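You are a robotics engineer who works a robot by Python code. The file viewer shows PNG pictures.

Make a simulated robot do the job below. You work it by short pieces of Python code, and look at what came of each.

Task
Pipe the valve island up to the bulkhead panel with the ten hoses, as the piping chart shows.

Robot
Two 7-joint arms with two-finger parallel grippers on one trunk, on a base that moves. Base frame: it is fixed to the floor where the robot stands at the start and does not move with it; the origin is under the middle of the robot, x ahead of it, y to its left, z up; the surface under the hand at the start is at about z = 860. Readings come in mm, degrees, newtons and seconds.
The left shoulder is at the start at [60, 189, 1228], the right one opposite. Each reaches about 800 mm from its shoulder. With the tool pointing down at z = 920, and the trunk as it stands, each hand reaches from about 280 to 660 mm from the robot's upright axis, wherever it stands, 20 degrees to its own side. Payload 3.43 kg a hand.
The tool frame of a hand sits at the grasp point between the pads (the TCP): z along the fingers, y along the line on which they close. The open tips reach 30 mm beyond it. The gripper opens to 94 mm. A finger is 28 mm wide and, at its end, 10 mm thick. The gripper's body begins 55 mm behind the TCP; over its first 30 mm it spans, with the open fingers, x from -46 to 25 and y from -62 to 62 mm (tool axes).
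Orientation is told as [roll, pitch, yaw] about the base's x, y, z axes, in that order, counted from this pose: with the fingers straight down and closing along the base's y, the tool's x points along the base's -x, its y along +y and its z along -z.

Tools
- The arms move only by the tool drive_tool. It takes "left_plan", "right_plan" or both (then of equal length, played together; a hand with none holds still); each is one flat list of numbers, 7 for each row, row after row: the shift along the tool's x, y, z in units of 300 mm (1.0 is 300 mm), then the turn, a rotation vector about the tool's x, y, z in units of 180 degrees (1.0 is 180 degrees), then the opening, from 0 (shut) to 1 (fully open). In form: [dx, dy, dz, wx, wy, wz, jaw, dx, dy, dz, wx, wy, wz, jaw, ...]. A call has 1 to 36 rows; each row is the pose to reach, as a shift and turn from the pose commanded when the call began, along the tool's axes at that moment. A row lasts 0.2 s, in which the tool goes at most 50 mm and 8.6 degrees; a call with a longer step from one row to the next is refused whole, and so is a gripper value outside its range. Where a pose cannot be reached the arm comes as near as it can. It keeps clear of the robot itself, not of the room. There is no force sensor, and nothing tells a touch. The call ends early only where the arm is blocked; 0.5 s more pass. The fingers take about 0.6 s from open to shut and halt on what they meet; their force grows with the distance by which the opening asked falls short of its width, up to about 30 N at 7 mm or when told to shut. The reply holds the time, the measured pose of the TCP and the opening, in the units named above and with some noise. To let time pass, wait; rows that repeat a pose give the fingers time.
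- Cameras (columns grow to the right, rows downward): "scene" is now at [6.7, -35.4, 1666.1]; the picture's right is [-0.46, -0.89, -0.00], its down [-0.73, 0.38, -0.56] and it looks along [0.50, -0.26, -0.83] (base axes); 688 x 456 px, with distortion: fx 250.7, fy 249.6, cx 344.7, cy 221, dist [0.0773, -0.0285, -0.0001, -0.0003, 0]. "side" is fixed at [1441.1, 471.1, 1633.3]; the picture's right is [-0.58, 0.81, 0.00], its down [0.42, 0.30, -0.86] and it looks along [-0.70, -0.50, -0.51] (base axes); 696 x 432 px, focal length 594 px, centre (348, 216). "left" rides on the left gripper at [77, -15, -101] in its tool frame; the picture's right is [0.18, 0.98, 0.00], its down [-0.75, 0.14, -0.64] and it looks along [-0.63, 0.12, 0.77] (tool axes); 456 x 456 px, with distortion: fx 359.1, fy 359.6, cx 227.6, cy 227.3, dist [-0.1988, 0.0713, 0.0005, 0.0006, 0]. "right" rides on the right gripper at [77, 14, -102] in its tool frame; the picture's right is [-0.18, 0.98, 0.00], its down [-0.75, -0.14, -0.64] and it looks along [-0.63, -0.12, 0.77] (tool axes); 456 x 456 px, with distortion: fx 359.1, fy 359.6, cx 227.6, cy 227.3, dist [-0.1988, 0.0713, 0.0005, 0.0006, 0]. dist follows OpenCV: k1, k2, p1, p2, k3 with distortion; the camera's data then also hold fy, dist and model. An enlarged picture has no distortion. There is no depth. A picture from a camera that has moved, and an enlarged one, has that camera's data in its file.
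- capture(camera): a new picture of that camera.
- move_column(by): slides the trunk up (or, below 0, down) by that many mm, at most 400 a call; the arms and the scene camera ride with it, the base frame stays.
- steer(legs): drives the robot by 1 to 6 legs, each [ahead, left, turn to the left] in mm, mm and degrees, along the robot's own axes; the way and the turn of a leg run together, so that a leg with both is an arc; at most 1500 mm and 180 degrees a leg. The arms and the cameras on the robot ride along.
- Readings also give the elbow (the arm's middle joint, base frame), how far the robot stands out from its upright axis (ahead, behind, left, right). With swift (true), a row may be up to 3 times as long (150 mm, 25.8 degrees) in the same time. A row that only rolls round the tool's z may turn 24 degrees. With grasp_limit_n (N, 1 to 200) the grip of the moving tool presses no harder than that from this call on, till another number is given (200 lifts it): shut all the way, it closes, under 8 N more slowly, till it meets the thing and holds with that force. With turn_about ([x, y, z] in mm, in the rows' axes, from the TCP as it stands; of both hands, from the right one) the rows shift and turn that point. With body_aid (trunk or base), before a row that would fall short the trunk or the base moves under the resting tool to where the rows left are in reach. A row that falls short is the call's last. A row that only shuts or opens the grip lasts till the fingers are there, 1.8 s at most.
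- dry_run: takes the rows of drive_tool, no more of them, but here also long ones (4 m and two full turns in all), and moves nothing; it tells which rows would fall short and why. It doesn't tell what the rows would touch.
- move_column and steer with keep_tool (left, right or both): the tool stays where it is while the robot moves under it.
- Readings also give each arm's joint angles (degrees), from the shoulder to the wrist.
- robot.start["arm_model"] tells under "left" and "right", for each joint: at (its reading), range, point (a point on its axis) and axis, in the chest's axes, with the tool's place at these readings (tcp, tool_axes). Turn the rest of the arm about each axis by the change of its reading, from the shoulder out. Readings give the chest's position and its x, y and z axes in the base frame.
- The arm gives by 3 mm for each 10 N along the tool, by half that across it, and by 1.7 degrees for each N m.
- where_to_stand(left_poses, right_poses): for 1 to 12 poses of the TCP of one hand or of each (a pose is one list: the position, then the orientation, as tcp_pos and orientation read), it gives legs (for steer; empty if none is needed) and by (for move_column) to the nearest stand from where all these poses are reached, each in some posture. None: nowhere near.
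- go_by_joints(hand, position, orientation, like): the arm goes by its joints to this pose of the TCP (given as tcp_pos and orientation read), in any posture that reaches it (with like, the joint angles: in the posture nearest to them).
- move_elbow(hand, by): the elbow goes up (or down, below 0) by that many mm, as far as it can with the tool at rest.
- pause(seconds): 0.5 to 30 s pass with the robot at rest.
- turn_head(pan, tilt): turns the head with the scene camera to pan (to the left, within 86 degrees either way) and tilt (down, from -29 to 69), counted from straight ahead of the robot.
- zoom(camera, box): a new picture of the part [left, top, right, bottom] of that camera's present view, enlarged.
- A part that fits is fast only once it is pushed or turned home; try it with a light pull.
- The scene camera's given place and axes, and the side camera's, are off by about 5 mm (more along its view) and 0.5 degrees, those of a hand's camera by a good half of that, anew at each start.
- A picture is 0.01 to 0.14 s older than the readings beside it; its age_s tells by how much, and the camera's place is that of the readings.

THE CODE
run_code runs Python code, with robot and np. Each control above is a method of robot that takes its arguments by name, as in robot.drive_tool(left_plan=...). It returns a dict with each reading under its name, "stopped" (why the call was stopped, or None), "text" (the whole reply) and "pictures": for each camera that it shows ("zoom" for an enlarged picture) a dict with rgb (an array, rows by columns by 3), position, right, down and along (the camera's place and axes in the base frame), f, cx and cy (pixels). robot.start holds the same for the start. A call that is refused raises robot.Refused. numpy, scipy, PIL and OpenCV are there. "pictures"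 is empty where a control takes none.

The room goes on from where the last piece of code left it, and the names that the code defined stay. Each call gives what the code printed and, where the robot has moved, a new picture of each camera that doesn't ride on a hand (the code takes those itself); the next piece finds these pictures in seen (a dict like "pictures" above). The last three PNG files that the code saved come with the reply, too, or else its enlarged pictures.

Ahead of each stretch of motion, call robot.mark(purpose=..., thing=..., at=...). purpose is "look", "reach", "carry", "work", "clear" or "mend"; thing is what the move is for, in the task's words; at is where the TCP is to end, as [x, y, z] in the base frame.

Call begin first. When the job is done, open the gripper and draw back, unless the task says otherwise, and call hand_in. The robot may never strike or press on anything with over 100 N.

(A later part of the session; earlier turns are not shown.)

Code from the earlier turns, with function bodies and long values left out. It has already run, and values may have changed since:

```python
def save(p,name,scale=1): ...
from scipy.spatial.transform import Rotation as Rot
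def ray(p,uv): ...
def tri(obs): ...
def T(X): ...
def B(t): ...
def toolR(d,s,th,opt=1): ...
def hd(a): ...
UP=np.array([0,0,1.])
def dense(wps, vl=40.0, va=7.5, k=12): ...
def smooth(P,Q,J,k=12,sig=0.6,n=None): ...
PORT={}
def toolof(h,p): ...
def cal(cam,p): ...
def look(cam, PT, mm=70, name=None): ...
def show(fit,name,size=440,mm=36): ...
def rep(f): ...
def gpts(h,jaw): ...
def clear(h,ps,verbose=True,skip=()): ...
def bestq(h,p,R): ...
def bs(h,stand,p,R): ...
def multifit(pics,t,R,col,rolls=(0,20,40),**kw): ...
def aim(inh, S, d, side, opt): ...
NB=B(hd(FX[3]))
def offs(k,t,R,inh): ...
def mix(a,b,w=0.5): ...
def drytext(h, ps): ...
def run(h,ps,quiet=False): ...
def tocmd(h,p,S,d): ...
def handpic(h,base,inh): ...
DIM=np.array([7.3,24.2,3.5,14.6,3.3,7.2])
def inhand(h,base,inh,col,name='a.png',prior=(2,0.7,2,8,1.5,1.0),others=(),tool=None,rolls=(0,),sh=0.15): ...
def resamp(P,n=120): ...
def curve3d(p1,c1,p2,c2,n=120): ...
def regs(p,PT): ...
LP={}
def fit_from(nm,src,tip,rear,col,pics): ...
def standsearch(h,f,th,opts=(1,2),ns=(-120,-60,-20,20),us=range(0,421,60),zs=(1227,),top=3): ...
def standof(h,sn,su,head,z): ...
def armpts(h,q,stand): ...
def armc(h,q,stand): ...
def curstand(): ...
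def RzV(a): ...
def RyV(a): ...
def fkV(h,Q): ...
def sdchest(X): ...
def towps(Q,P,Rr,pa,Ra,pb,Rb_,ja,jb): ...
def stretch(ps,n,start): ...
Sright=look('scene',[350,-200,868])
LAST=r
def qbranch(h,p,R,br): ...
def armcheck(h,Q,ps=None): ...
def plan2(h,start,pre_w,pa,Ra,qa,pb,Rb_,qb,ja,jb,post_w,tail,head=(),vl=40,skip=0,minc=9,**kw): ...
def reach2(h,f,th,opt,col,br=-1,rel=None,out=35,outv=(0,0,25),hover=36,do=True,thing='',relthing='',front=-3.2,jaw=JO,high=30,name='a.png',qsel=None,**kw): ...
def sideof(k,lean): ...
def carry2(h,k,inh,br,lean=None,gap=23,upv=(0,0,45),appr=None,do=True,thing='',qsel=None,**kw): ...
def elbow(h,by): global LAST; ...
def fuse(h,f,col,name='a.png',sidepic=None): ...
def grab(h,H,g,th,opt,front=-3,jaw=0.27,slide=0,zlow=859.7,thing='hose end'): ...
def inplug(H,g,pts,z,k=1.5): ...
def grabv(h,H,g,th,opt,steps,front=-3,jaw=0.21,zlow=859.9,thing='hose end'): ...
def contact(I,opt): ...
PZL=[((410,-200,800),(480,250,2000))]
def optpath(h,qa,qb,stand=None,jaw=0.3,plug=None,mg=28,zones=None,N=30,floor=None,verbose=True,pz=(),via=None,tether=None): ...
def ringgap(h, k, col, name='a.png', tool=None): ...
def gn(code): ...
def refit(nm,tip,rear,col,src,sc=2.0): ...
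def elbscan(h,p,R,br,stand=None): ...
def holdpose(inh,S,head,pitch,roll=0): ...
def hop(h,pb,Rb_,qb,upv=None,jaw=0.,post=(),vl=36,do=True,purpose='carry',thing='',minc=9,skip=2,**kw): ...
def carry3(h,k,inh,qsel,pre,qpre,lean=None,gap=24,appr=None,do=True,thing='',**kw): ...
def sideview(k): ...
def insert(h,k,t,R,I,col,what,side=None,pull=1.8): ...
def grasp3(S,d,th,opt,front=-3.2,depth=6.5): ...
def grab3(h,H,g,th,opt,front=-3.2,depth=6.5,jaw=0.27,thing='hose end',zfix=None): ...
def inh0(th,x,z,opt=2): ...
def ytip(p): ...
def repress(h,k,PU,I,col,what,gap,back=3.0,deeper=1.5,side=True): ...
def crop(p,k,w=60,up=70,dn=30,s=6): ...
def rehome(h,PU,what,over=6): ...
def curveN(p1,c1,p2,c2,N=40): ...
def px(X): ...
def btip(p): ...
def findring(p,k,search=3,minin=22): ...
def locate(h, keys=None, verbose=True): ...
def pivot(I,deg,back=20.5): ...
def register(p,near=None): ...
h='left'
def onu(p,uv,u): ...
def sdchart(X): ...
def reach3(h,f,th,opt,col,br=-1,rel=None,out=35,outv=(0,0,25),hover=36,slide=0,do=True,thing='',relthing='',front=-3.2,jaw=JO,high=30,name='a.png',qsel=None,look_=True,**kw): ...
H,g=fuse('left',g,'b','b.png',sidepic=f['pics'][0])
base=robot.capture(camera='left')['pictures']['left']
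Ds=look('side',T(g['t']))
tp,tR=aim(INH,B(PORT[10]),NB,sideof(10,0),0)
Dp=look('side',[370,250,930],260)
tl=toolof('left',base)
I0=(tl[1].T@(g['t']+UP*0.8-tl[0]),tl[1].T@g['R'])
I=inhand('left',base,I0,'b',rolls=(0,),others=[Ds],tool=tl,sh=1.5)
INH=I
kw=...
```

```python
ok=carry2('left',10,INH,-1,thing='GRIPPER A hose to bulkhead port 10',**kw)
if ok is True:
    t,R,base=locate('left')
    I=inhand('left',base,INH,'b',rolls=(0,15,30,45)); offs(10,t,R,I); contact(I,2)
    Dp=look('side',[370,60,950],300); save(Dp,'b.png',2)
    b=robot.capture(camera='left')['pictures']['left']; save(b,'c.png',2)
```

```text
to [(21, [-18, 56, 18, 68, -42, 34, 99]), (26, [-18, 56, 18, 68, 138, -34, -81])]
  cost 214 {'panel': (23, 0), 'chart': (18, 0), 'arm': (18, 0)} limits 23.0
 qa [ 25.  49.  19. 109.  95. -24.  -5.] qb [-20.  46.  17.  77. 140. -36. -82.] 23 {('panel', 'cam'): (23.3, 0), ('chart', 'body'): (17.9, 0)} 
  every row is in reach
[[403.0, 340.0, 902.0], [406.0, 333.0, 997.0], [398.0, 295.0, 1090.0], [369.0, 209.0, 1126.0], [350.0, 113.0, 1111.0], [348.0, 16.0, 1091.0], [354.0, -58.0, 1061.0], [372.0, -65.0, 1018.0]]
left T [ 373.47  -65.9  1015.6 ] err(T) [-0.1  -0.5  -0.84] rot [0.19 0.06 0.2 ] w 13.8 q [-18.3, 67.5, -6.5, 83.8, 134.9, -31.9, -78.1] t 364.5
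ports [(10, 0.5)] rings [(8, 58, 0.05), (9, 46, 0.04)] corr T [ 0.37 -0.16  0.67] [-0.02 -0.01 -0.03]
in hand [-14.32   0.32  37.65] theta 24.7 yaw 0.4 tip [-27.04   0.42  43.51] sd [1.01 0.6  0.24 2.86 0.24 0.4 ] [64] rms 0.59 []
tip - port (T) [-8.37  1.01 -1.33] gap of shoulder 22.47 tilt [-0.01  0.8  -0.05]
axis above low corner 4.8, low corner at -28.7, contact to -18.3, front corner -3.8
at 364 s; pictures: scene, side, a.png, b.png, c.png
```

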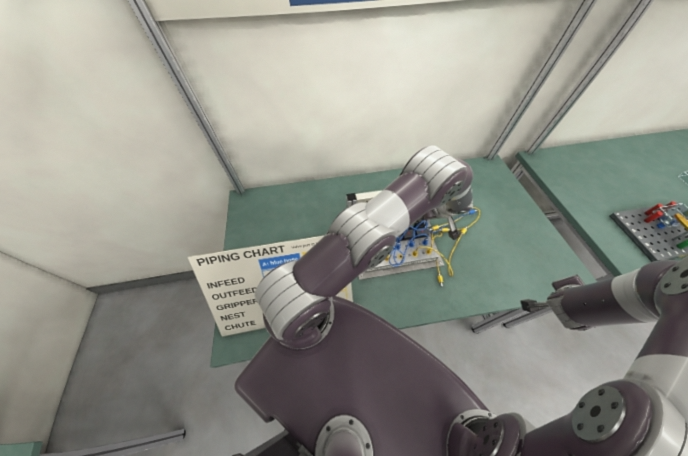

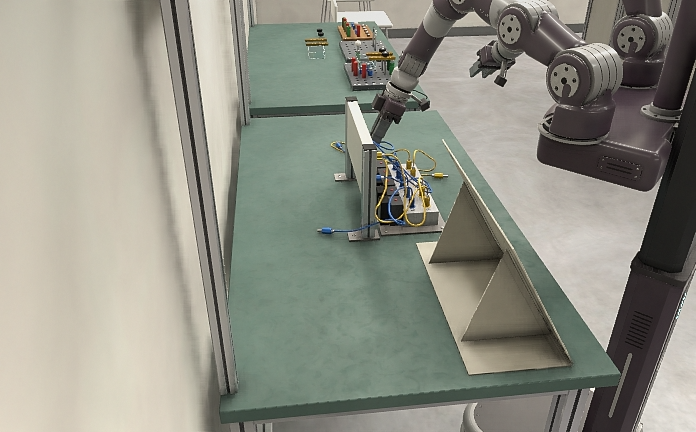

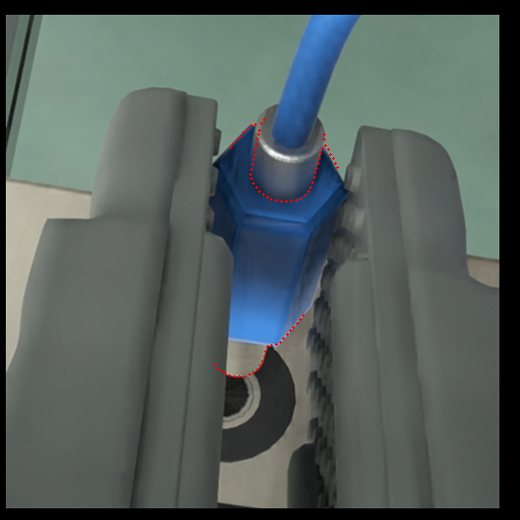

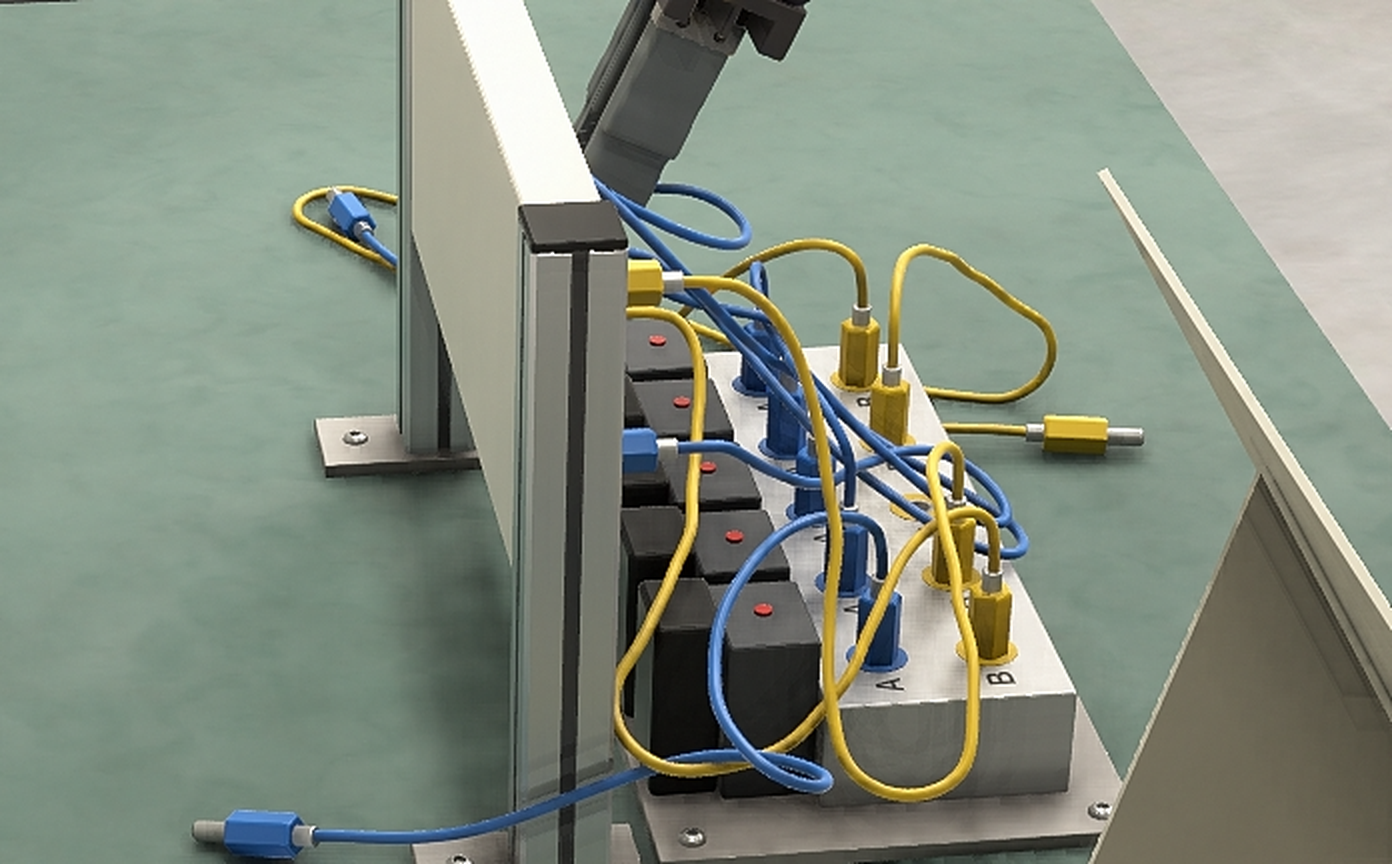

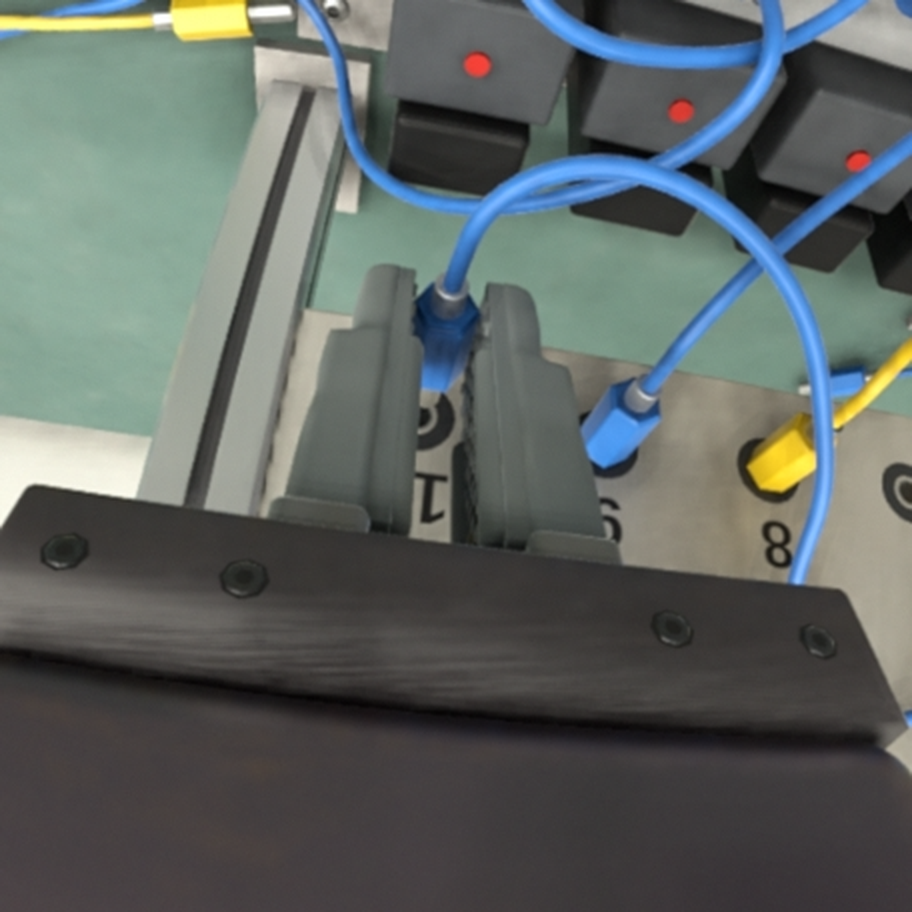

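```python
Sv=look('scene',[380,20,1000],200); save(Sv,'b.png',2)
Dq=look('side',[420,20,1050],200); save(Dq,'c.png',2)
```

```text
at 364 s; pictures: b.png, c.png
```

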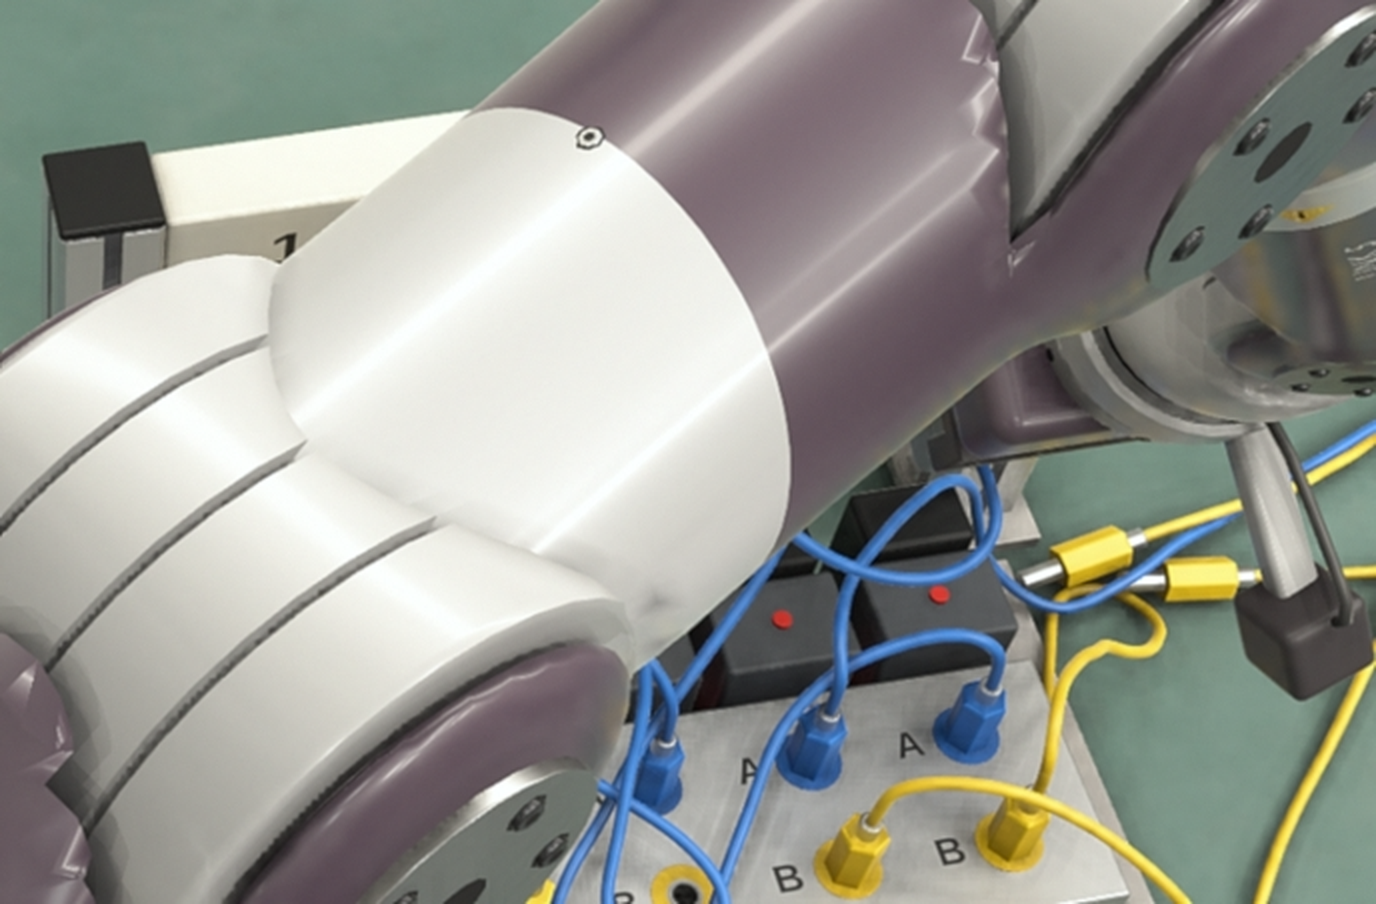

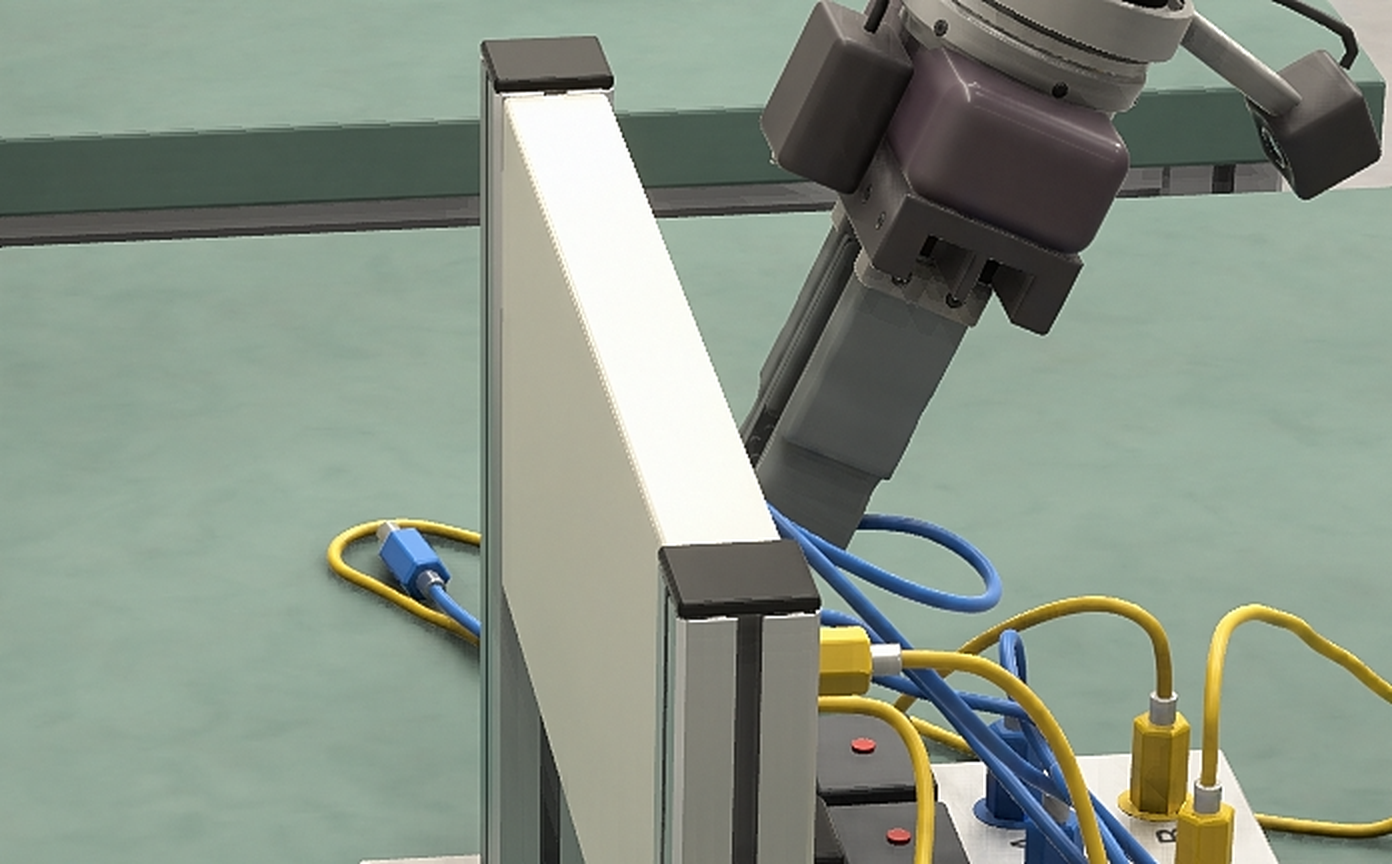

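```python
PU=insert('left',10,t,R,mix(INH,I,0.6),'b','GRIPPER A hose into bulkhead port 10',pull=1.6)
print({k:v for k,v in PU.items() if k in('gap','gap0','mv','fail')})
print(LAST['text'])
```

```text
ports [(10, 0.5)] rings [(8, 59, 0.05), (9, 71, 0.06)] corr T [-0.24  0.82  0.11] [ 0.02 -0.   -0.02]
in hand [-14.92   0.13  37.07] theta 22.6 yaw -0.1 tip [-27.85   0.12  42.44] sd [0.91 0.55 0.22 2.47 0.24 0.44] [68] rms 0.63 []
tip - port (T) [-1.97  0.01  1.54] gap of shoulder 16.05 tilt [-0.06 -0.2   2.59]
in-hand fit differs by 1.1 mm 2.2 deg
{'fail': 'fit'}
clock: 366.0
left_tcp_pos: [209.3, -324.6, 1017.5]
left_orientation: [0.0, -25.1, -47.3]
left_width: 13.8
left_joint angles: [-17.8, 67.6, -6.6, 83.4, 134.3, -31.8, -78.6]
left_elbow: [214.1, -83.8, 1402.9]
right_tcp_pos: [-197.7, -217.2, 1106.0]
right_orientation: [12.9, -48.9, -138.8]
right_width: 29.8
right_joint angles: [8.0, 19.7, 41.0, 106.6, 27.2, -38.8, 3.5]
right_elbow: [-97.3, 10.8, 1494.8]
left joints allow a turn about the tool's z of: [90.0, -250.0]
trunk travel left (down, up): [-867.0, 123.0]
robot x, y, heading: [133.0, 269.1, -92.1]
stands out: [622.0, 254.0, 270.0, 348.0]
chest position: [132.1, 266.1, 1297.1]
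chest axes: [[-0.0387, -0.9992, -0.0022], [0.9993, -0.0387, 0.0006], [-0.0007, -0.0021, 1.0]]
head pan, tilt: [35.0, 56.0]
at 366 s; pictures: scene, side, a.png
```

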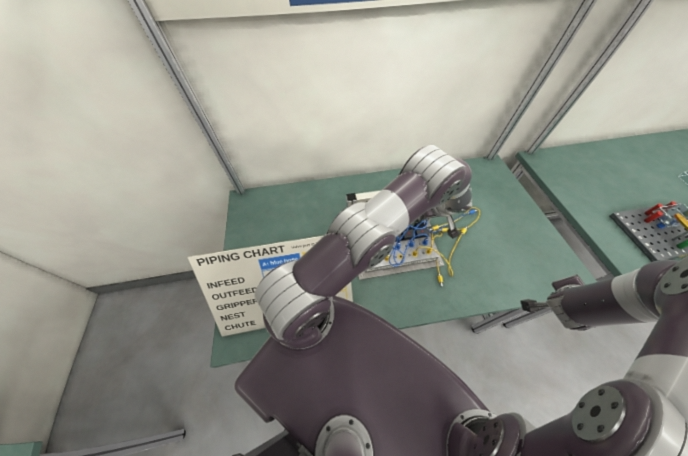

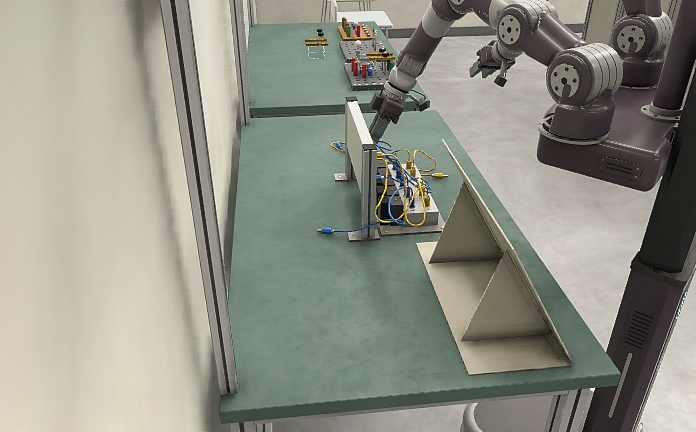

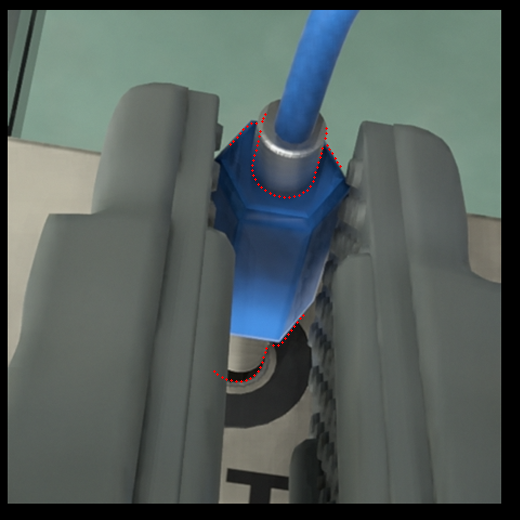

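```python
I=PU['I']; t,R=PU['t'],PU['R']; offs(10,t,R,I)
base=robot.capture(camera='left')['pictures']['left']; show(dict(t=I[0],R=I[1],D=DIM,pics=[handpic('left',base,I)]),'b.png',600,30)
PU=insert('left',10,t,R,I,'b','GRIPPER A hose into bulkhead port 10',pull=1.6)
print({k:v for k,v in PU.items() if k in('gap','gap0','mv','fail')})
```

```text
tip - port (T) [-2.67  0.1   0.46] gap of shoulder 16.77 tilt [-0.    0.02  0.4 ]
halfway lag 1.0
home lag 5.0 w 13.8
ports [] rings [(8, 66, 0.06), (9, 86, 0.07), (10, 30, 0.13)] corr T [ 0.37 -0.24 -0.97] [0.03 0.02 0.03]
in hand [-14.56   0.25  37.23] theta 23.6 yaw 0.3 tip [-27.38   0.31  42.84] sd [0.97 0.63 0.25 2.43 0.35 0.84] [57] rms 0.63 []
tip - port (T) [16.23  0.42 -0.32] gap of shoulder -2.13 tilt [-0.01  0.04  0.93]
GAP -2.13 (with the earlier in-hand pose -1.67)
pull: moved out -0.03 lag 2.1
{'gap': np.float64(-2.1274449959125565), 'gap0': np.float64(-1.6715316018087563), 'mv': np.float64(-0.02622717446713584)}
at 369 s; pictures: scene, side, b.png, a.png
```

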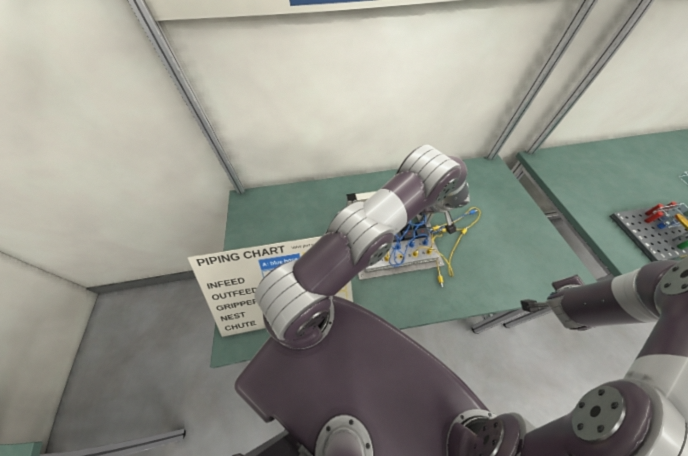

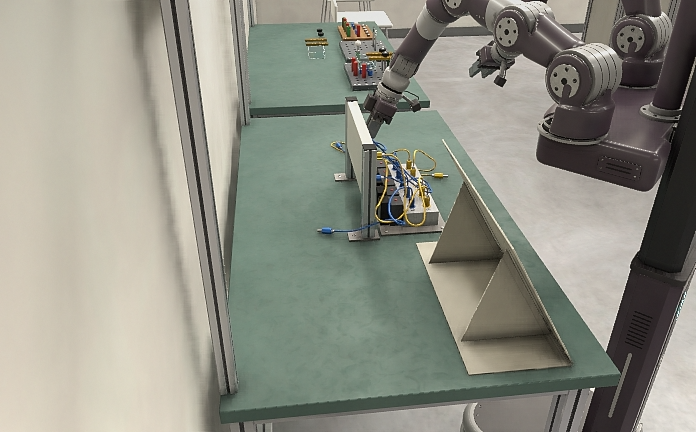

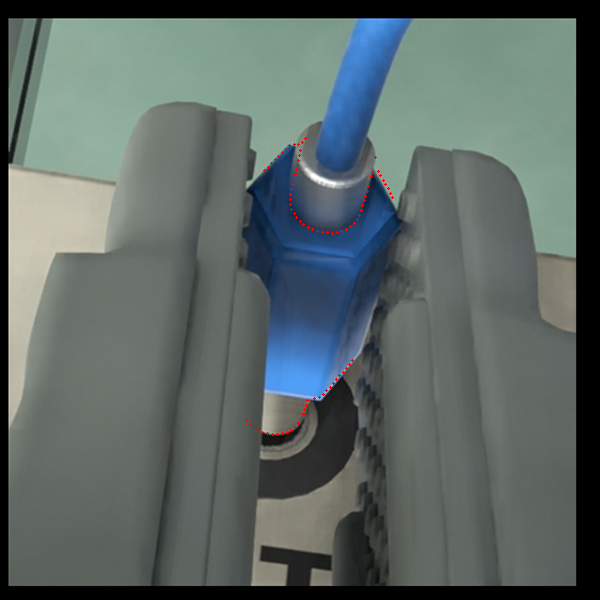

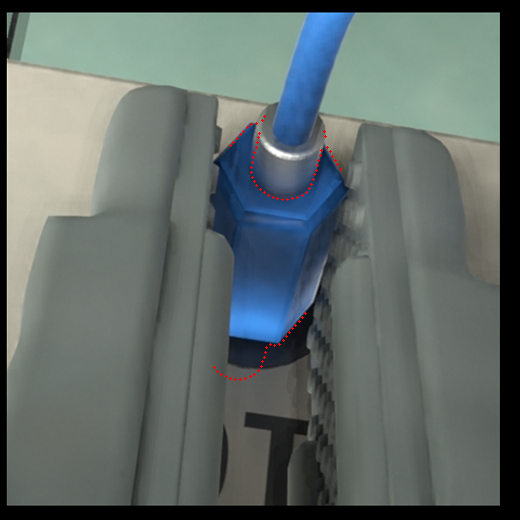

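```python
p_=look('side',[540,168,868]); save(p_,'b.png',2)
f0=LP['A0free']; f=multifit([p_],f0['t']+B([6,2,0]),f0['R'],'b',prior=(8,8,1.0,30,8,15),rngs=(6,4,3,2,1.2,.7,.5)); rep(f); show(f,'a.png',600); LP['A0free']=f
S=f['t']; hd0=np.degrees(np.arctan2(T(f['R'][:,0])[1],T(f['R'][:,0])[0]))
for yaw in (0,-10,-20,-30):
    for th in (-8,0,6):
        d_=B(hd(hd0+yaw)); mid=S-f['R'][:,0]*12; S2=mid+d_*12
        R_=toolR(d_,UP,th,2); C=S2+d_*(-5-13.7*np.cos(np.radians(th))); C[2]=859.9+13.7*abs(np.sin(np.radians(th))); gp=C-30*R_[:,2]
        cl=clear('left',[(gp+UP*z,R_,0.36) for z in (3,40,80)],False); b_=bestq('left',gp,R_)
        print(yaw,th,{k_:v[0] for k_,v in cl.items() if k_[0]!='table'},[(x[0],armc('left',x[1],curstand()),x[1]) for x in b_ if x[0]>0])
```

```text
shoulder T [543.65 165.13 865.65] head -33.1 pitch -12.8 roll -1.6 sd [1.46 2.1  0.93 4.23 0.48 0.79] sh [[-0.0, -0.0]] [169] rms 0.43
0 -8 {('panel', 'cam'): -13.7} [(3, 14, [21, 88, 2, 46, -2, 52, -8])]
0 0 {('panel', 'body'): 18.5, ('panel', 'cam'): -27.4, ('panel', 'wrist'): 23.2} [(18, 2, [22, 76, 17, 51, 0, 36, -10])]
0 6 {('panel', 'body'): 7.7, ('panel', 'cam'): -19.7, ('panel', 'wrist'): 2.7} [(29, -8, [23, 71, 20, 59, 3, 24, -13])]
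-10 -8 {('panel', 'body'): 22.3, ('panel', 'cam'): -8.3} [(3, 11, [21, 87, 5, 44, -3, 52, -17])]
-10 0 {('panel', 'body'): 13.3, ('panel', 'cam'): -13.1, ('panel', 'wrist'): 24.0} [(18, 2, [22, 76, 17, 51, 0, 36, -20])]
-10 6 {('panel', 'body'): 4.0, ('panel', 'cam'): -3.6, ('panel', 'wrist'): 6.1} [(28, -7, [23, 68, 27, 53, 5, 26, -26])]
-20 -8 {('panel', 'body'): 17.6, ('panel', 'cam'): 0.2} [(3, 8, [20, 85, 9, 42, -5, 51, -25])]
-20 0 {('panel', 'body'): 10.2, ('panel', 'cam'): 2.0, ('panel', 'wrist'): 24.8} [(18, 4, [22, 76, 16, 52, 0, 36, -30])]
-20 6 {('panel', 'body'): 2.5, ('panel', 'cam'): 10.9, ('panel', 'wrist'): 10.1} [(27, -4, [24, 70, 24, 54, 7, 27, -38])]
-30 -8 {('panel', 'body'): 14.7, ('panel', 'cam'): 11.8} [(6, 10, [20, 87, 2, 49, -7, 48, -33])]
-30 0 {('panel', 'body'): 9.2, ('panel', 'cam'): 17.2} [(18, 3, [22, 77, 15, 52, 0, 36, -40])]
-30 6 {('panel', 'body'): 3.4, ('panel', 'wrist'): 14.7} [(27, -1, [24, 72, 20, 56, 9, 28, -50])]
at 369 s; pictures: b.png, a.png
```

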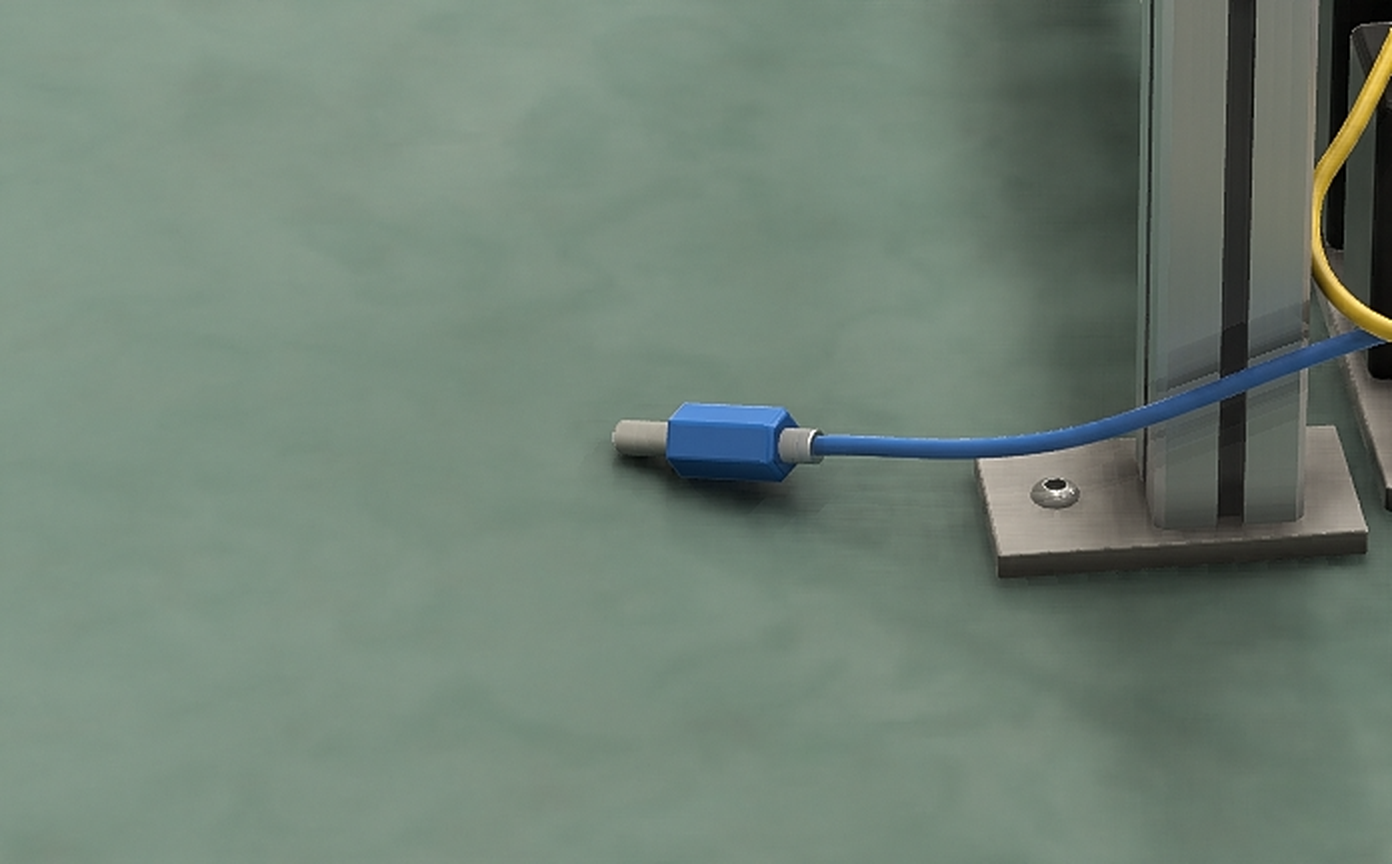

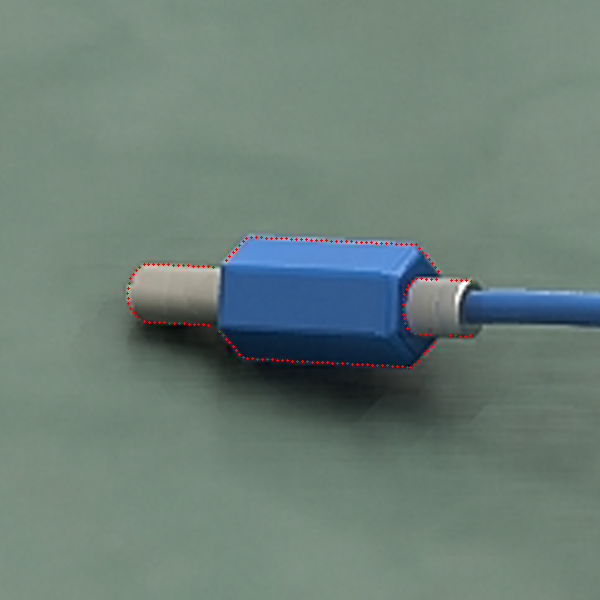

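```python
def gpose(S,d,yaw,th,roll,front=-5.0,jaw=0.33,zl=859.9):
    dT=T(d); h0=np.degrees(np.arctan2(dT[1],dT[0])); d_=B(hd(h0+yaw)); mid=S-d*12; S2=mid+d_*12; S2[2]=866.3
    s_=Rot.from_rotvec(-d_*np.radians(roll)).apply(UP); R_=toolR(d_,s_,th,2)
    C=S2+d_*(front-13.7*np.cos(np.radians(th))); gp=C-30*R_[:,2]
    G=gpts('left',jaw); G=G[G[:,2]==30]; zmin=(G[:,:3]@R_.T+gp)[:,2].min(); sh=(zl-zmin)/s_[2]
    return gp+s_*sh,R_,-sh
st=curstand()
for roll in (0,8,14):
  for yaw in (0,-12,-24):
    for th in (0,5):
        gp,R_,dep=gpose(f['t'],f['R'][:,0],yaw,th,roll)
        cl=clear('left',[(gp+UP*z,R_,0.33) for z in (3,40,80)],False); b_=bs('left',(st[0],st[1],1250,st[3]),gp,R_)
        print(roll,yaw,th,'depth %.1f'%dep,{k_[1]:v[0] for k_,v in cl.items() if k_[0]!='table'},[(x[0],armc('left',x[1],(st[0],st[1],1250,st[3])),x[1]) for x in b_ if x[0]>0],bestq('left',gp,R_)[0][0])
```

```text
0 0 0 depth 6.4 {'body': 18.5, 'cam': -27.4, 'wrist': 23.2} [(18, 3, [22, 69, 13, 62, 0, 36, -10])] 18
0 0 5 depth 5.2 {'body': 9.4, 'cam': -20.9, 'wrist': 6.1} [(27, -7, [22, 64, 18, 66, 2, 27, -12])] 27
0 -12 0 depth 6.4 {'body': 12.6, 'cam': -10.2, 'wrist': 24.1} [(18, 2, [22, 70, 12, 62, 0, 36, -22])] 18
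0 -12 5 depth 5.2 {'body': 5.0, 'cam': -2.2, 'wrist': 9.7} [(25, -5, [23, 61, 26, 59, 4, 29, -27])] 27
0 -24 0 depth 6.4 {'body': 9.6, 'cam': 8.1} [(18, 4, [22, 70, 11, 63, 0, 36, -34])] 18
0 -24 5 depth 5.2 {'body': 3.7, 'cam': 15.1, 'wrist': 14.1} [(24, -3, [24, 63, 23, 60, 6, 30, -41])] 26
8 0 0 depth 2.9 {'cam': -10.4} [(14, 15, [26, 70, 14, 58, 12, 41, -23])] 14
8 0 5 depth 1.7 {'body': 18.8, 'cam': -5.5, 'wrist': 23.9} [(22, 6, [26, 64, 20, 62, 17, 32, -28]), (1, 8, [26, 70, 6, 72, -162, -30, 151])] 24
8 -12 0 depth 2.9 {'body': 21.1, 'cam': 7.9} [(11, 12, [26, 71, 15, 55, 10, 44, -33])] 13
8 -12 5 depth 1.7 {'body': 15.8, 'cam': 11.8} [(18, 13, [27, 66, 19, 59, 16, 36, -39])] 20
8 -24 0 depth 2.9 {'body': 19.7} [(9, 20, [25, 77, 2, 61, 9, 45, -44])] 9
8 -24 5 depth 1.7 {'body': 15.6} [(14, 17, [27, 68, 18, 56, 15, 40, -50])] 16
14 0 0 depth 0.2 {'cam': 4.5} [(10, 20, [28, 77, 2, 64, 20, 44, -31]), (3, 20, [28, 77, 2, 64, -160, -44, 149])] 11
14 0 5 depth -1.0 {'body': 24.4, 'cam': 6.7} [(18, 21, [29, 70, 10, 66, 26, 36, -38]), (9, 21, [29, 70, 10, 66, -154, -36, 142])] 18
14 -12 0 depth 0.2 {'cam': 22.8} [(5, 27, [28, 76, 8, 54, 16, 50, -39])] 5
14 -12 5 depth -1.0 {'body': 23.0, 'cam': 24.6} [(12, 27, [29, 70, 14, 58, 22, 43, -45]), (6, 27, [29, 78, -3, 69, -157, -41, 133])] 14
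14 -24 0 depth 0.2 {} [(1, 28, [27, 83, -4, 57, 13, 54, -48])] 0
14 -24 5 depth -1.0 {'body': 24.1} [(7, 31, [29, 77, 3, 60, 19, 47, -54]), (3, 31, [29, 77, 3, 60, -161, -47, 126])] 7
at 369 s; pictures: none, as the robot has not moved
```

```python
h='left'; c0,cR=PU['rel']; pa=c0-cR[:,2]*45+B([-15,-6,0]); pb=pa+B([-12,0,62])
robot.mark(purpose='clear',thing='GRIPPER A hose at bulkhead port 10',at=pb.tolist())
ps=[(c0,cR,0.),(c0,cR,0.25)]+smooth(*dense([(c0,cR,0.25),(c0-cR[:,2]*32,cR,0.25),(pa,cR,0.3),(pb,cR,0.33)],vl=34))
print(drytext(h,ps)); r=run(h,ps)
b=robot.capture(camera='left')['pictures']['left']; save(b,'c.png',2)
ringgap('left',10,'b')
Dq=look('side',[400,60,1000],200); save(Dq,'b.png',2)
```

```text
every row is in reach
left T [ 350.49  -70.11 1118.4 ] err(T) [ 0.69  1.6  -1.47] rot [ 0.1  -0.18 -0.19] w 30.6 q [-21.1, 54.2, -8.4, 90.0, 142.6, -39.4, -86.0] t 372.0
10 ring off [-1.47 -1.43] dr -0.10 inl 87 GAP -0.76 sd 0.14 [152]
at 372 s; pictures: scene, side, c.png, a.png, b.png
```

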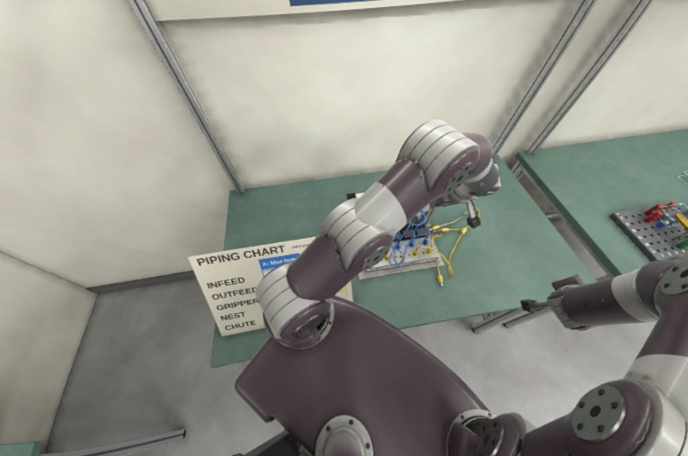

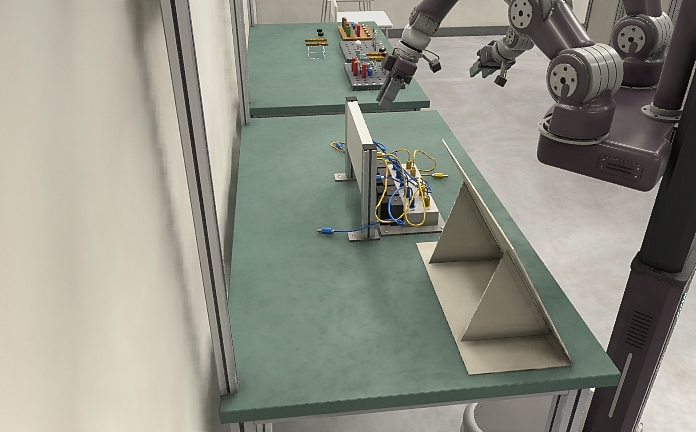

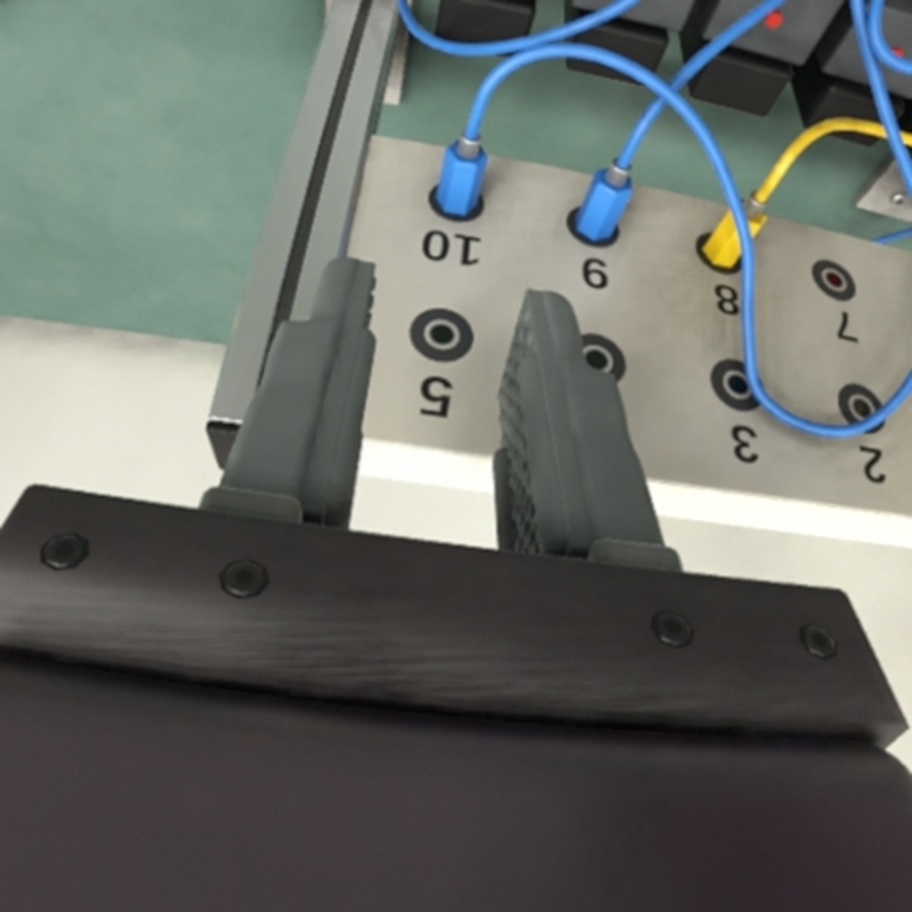

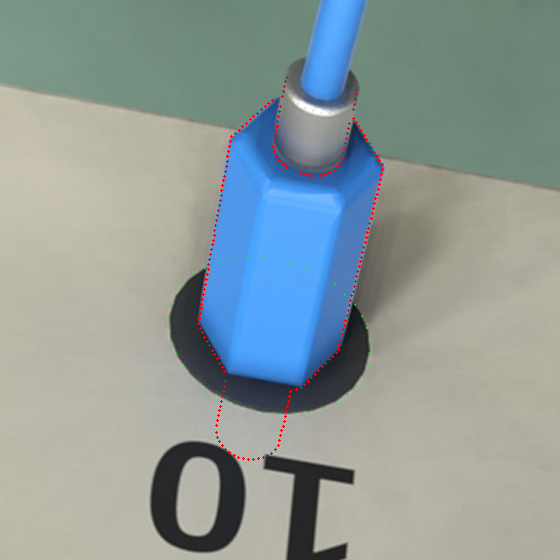

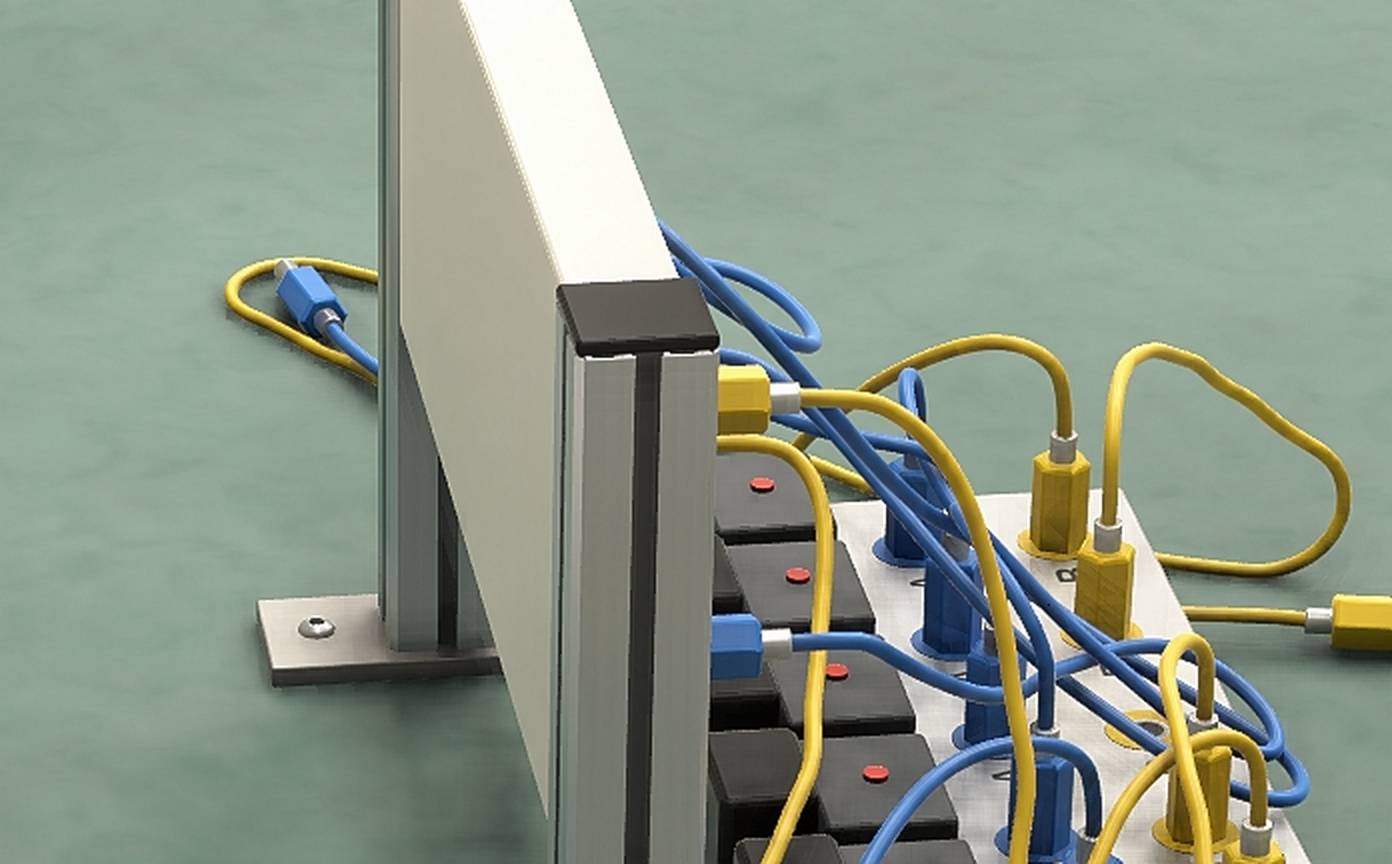

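```python
t,R,base=locate('left'); Hc=cal('left',base); t0_,R0_=toolof('left',base); dR=R@R0_.T
Hc=dict(Hc); Hc['position']=t+dR@(Hc['position']-t0_)
for k_ in ('right','down','along'): Hc[k_]=dR@Hc[k_]
def onn(p,uv,n):
    o=T(p['position']); v=T(ray(p,uv)); return o+v*(n-o[0])/v[0]
def epi(p1,uv,p2,poly):
    pl_=resamp(np.array(poly,float),200); rs_=[tri([(p1,np.array(uv,float)),(p2,q_)]) for q_ in pl_]; i=int(np.argmin([r_[1].sum() for r_ in rs_])); return T(rs_[i][0]).round().tolist(),rs_[i][1].sum().round(1)
s1=np.array([(715,265),(760,280),(800,310),(818,338)])/2; s2=np.array([(818,338),(790,345),(730,300),(672,255),(640,225)])/2; s3=np.array([(640,200),(660,222),(740,310),(830,410),(920,490),(960,540),(985,600)])/2
for uv,s_ in (((500,75),s1),((560,52),s1),((640,75),s2),((700,135),s2),((740,220),s2),((750,320),s2),((910,190),s3),((880,100),s3),((858,0),s3)): print(uv,epi(Hc,np.array(uv)/2,Dq,s_))
for uv in ((755,390),(800,425),(860,425),(910,385)): print(uv,[onn(Hc,np.array(uv)/2,n_).round().tolist() for n_ in (422,412,400)])
Sv=look('scene',[380,60,1000],200); save(Sv,'b.png',2)
```

```text
ports [(2, 0.8), (7, 1.0), (3, 0.8), (5, 1.0)] rings [(8, 65, 0.07), (4, 57, 0.04), (9, 88, 0.06), (10, 88, 0.06)] corr T [-0.22 -0.62  0.17] [-0.09  0.2  -0.25]
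(500, 75) ([371.0, -61.0, 987.0], np.float64(0.0))
(560, 52) ([360.0, -45.0, 985.0], np.float64(0.0))
(640, 75) ([360.0, -19.0, 987.0], np.float64(0.0))
(700, 135) ([369.0, 3.0, 996.0], np.float64(0.0))
(740, 220) ([384.0, 22.0, 1014.0], np.float64(0.0))
(750, 320) ([405.0, 34.0, 1036.0], np.float64(0.0))
(910, 190) ([364.0, 75.0, 1003.0], np.float64(0.2))
(880, 100) ([348.0, 58.0, 983.0], np.float64(0.2))
(858, 0) ([333.0, 46.0, 958.0], np.float64(0.0))
(755, 390) [[422.0, 43.0, 1052.0], [412.0, 37.0, 1059.0], [400.0, 29.0, 1067.0]]
(800, 425) [[422.0, 60.0, 1063.0], [412.0, 52.0, 1069.0], [400.0, 43.0, 1077.0]]
(860, 425) [[422.0, 85.0, 1058.0], [412.0, 77.0, 1065.0], [400.0, 66.0, 1073.0]]
(910, 385) [[422.0, 113.0, 1036.0], [412.0, 103.0, 1044.0], [400.0, 91.0, 1053.0]]
at 372 s; pictures: b.png
```

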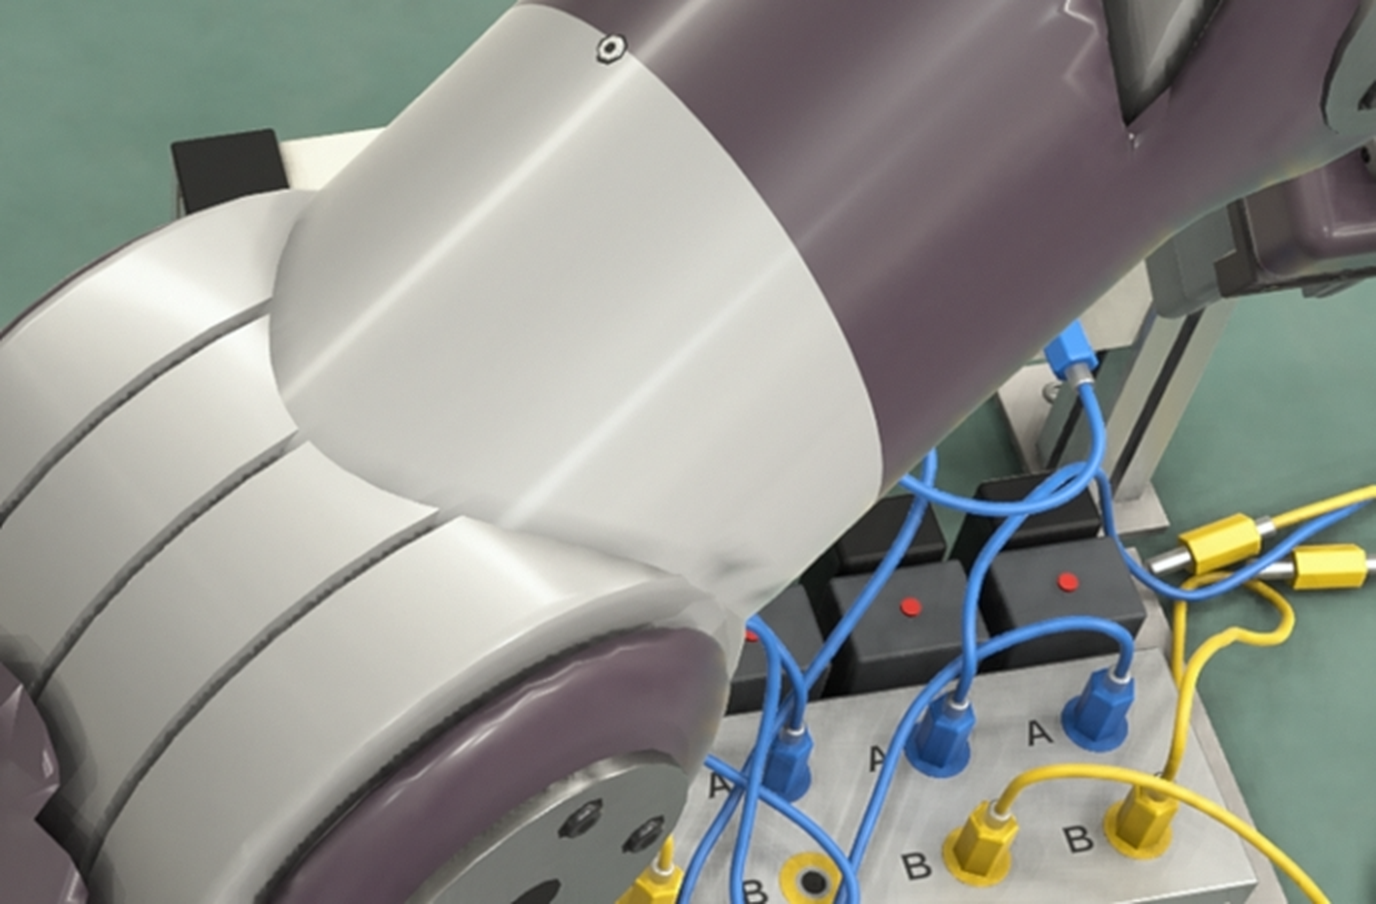

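```python
Sr=look('scene',[330,-200,880],330); save(Sr,'a.png',2)
save(Sright,'b.png',1) if 'Sright' in globals() else None
```

```text
at 372 s; pictures: a.png, b.png
```

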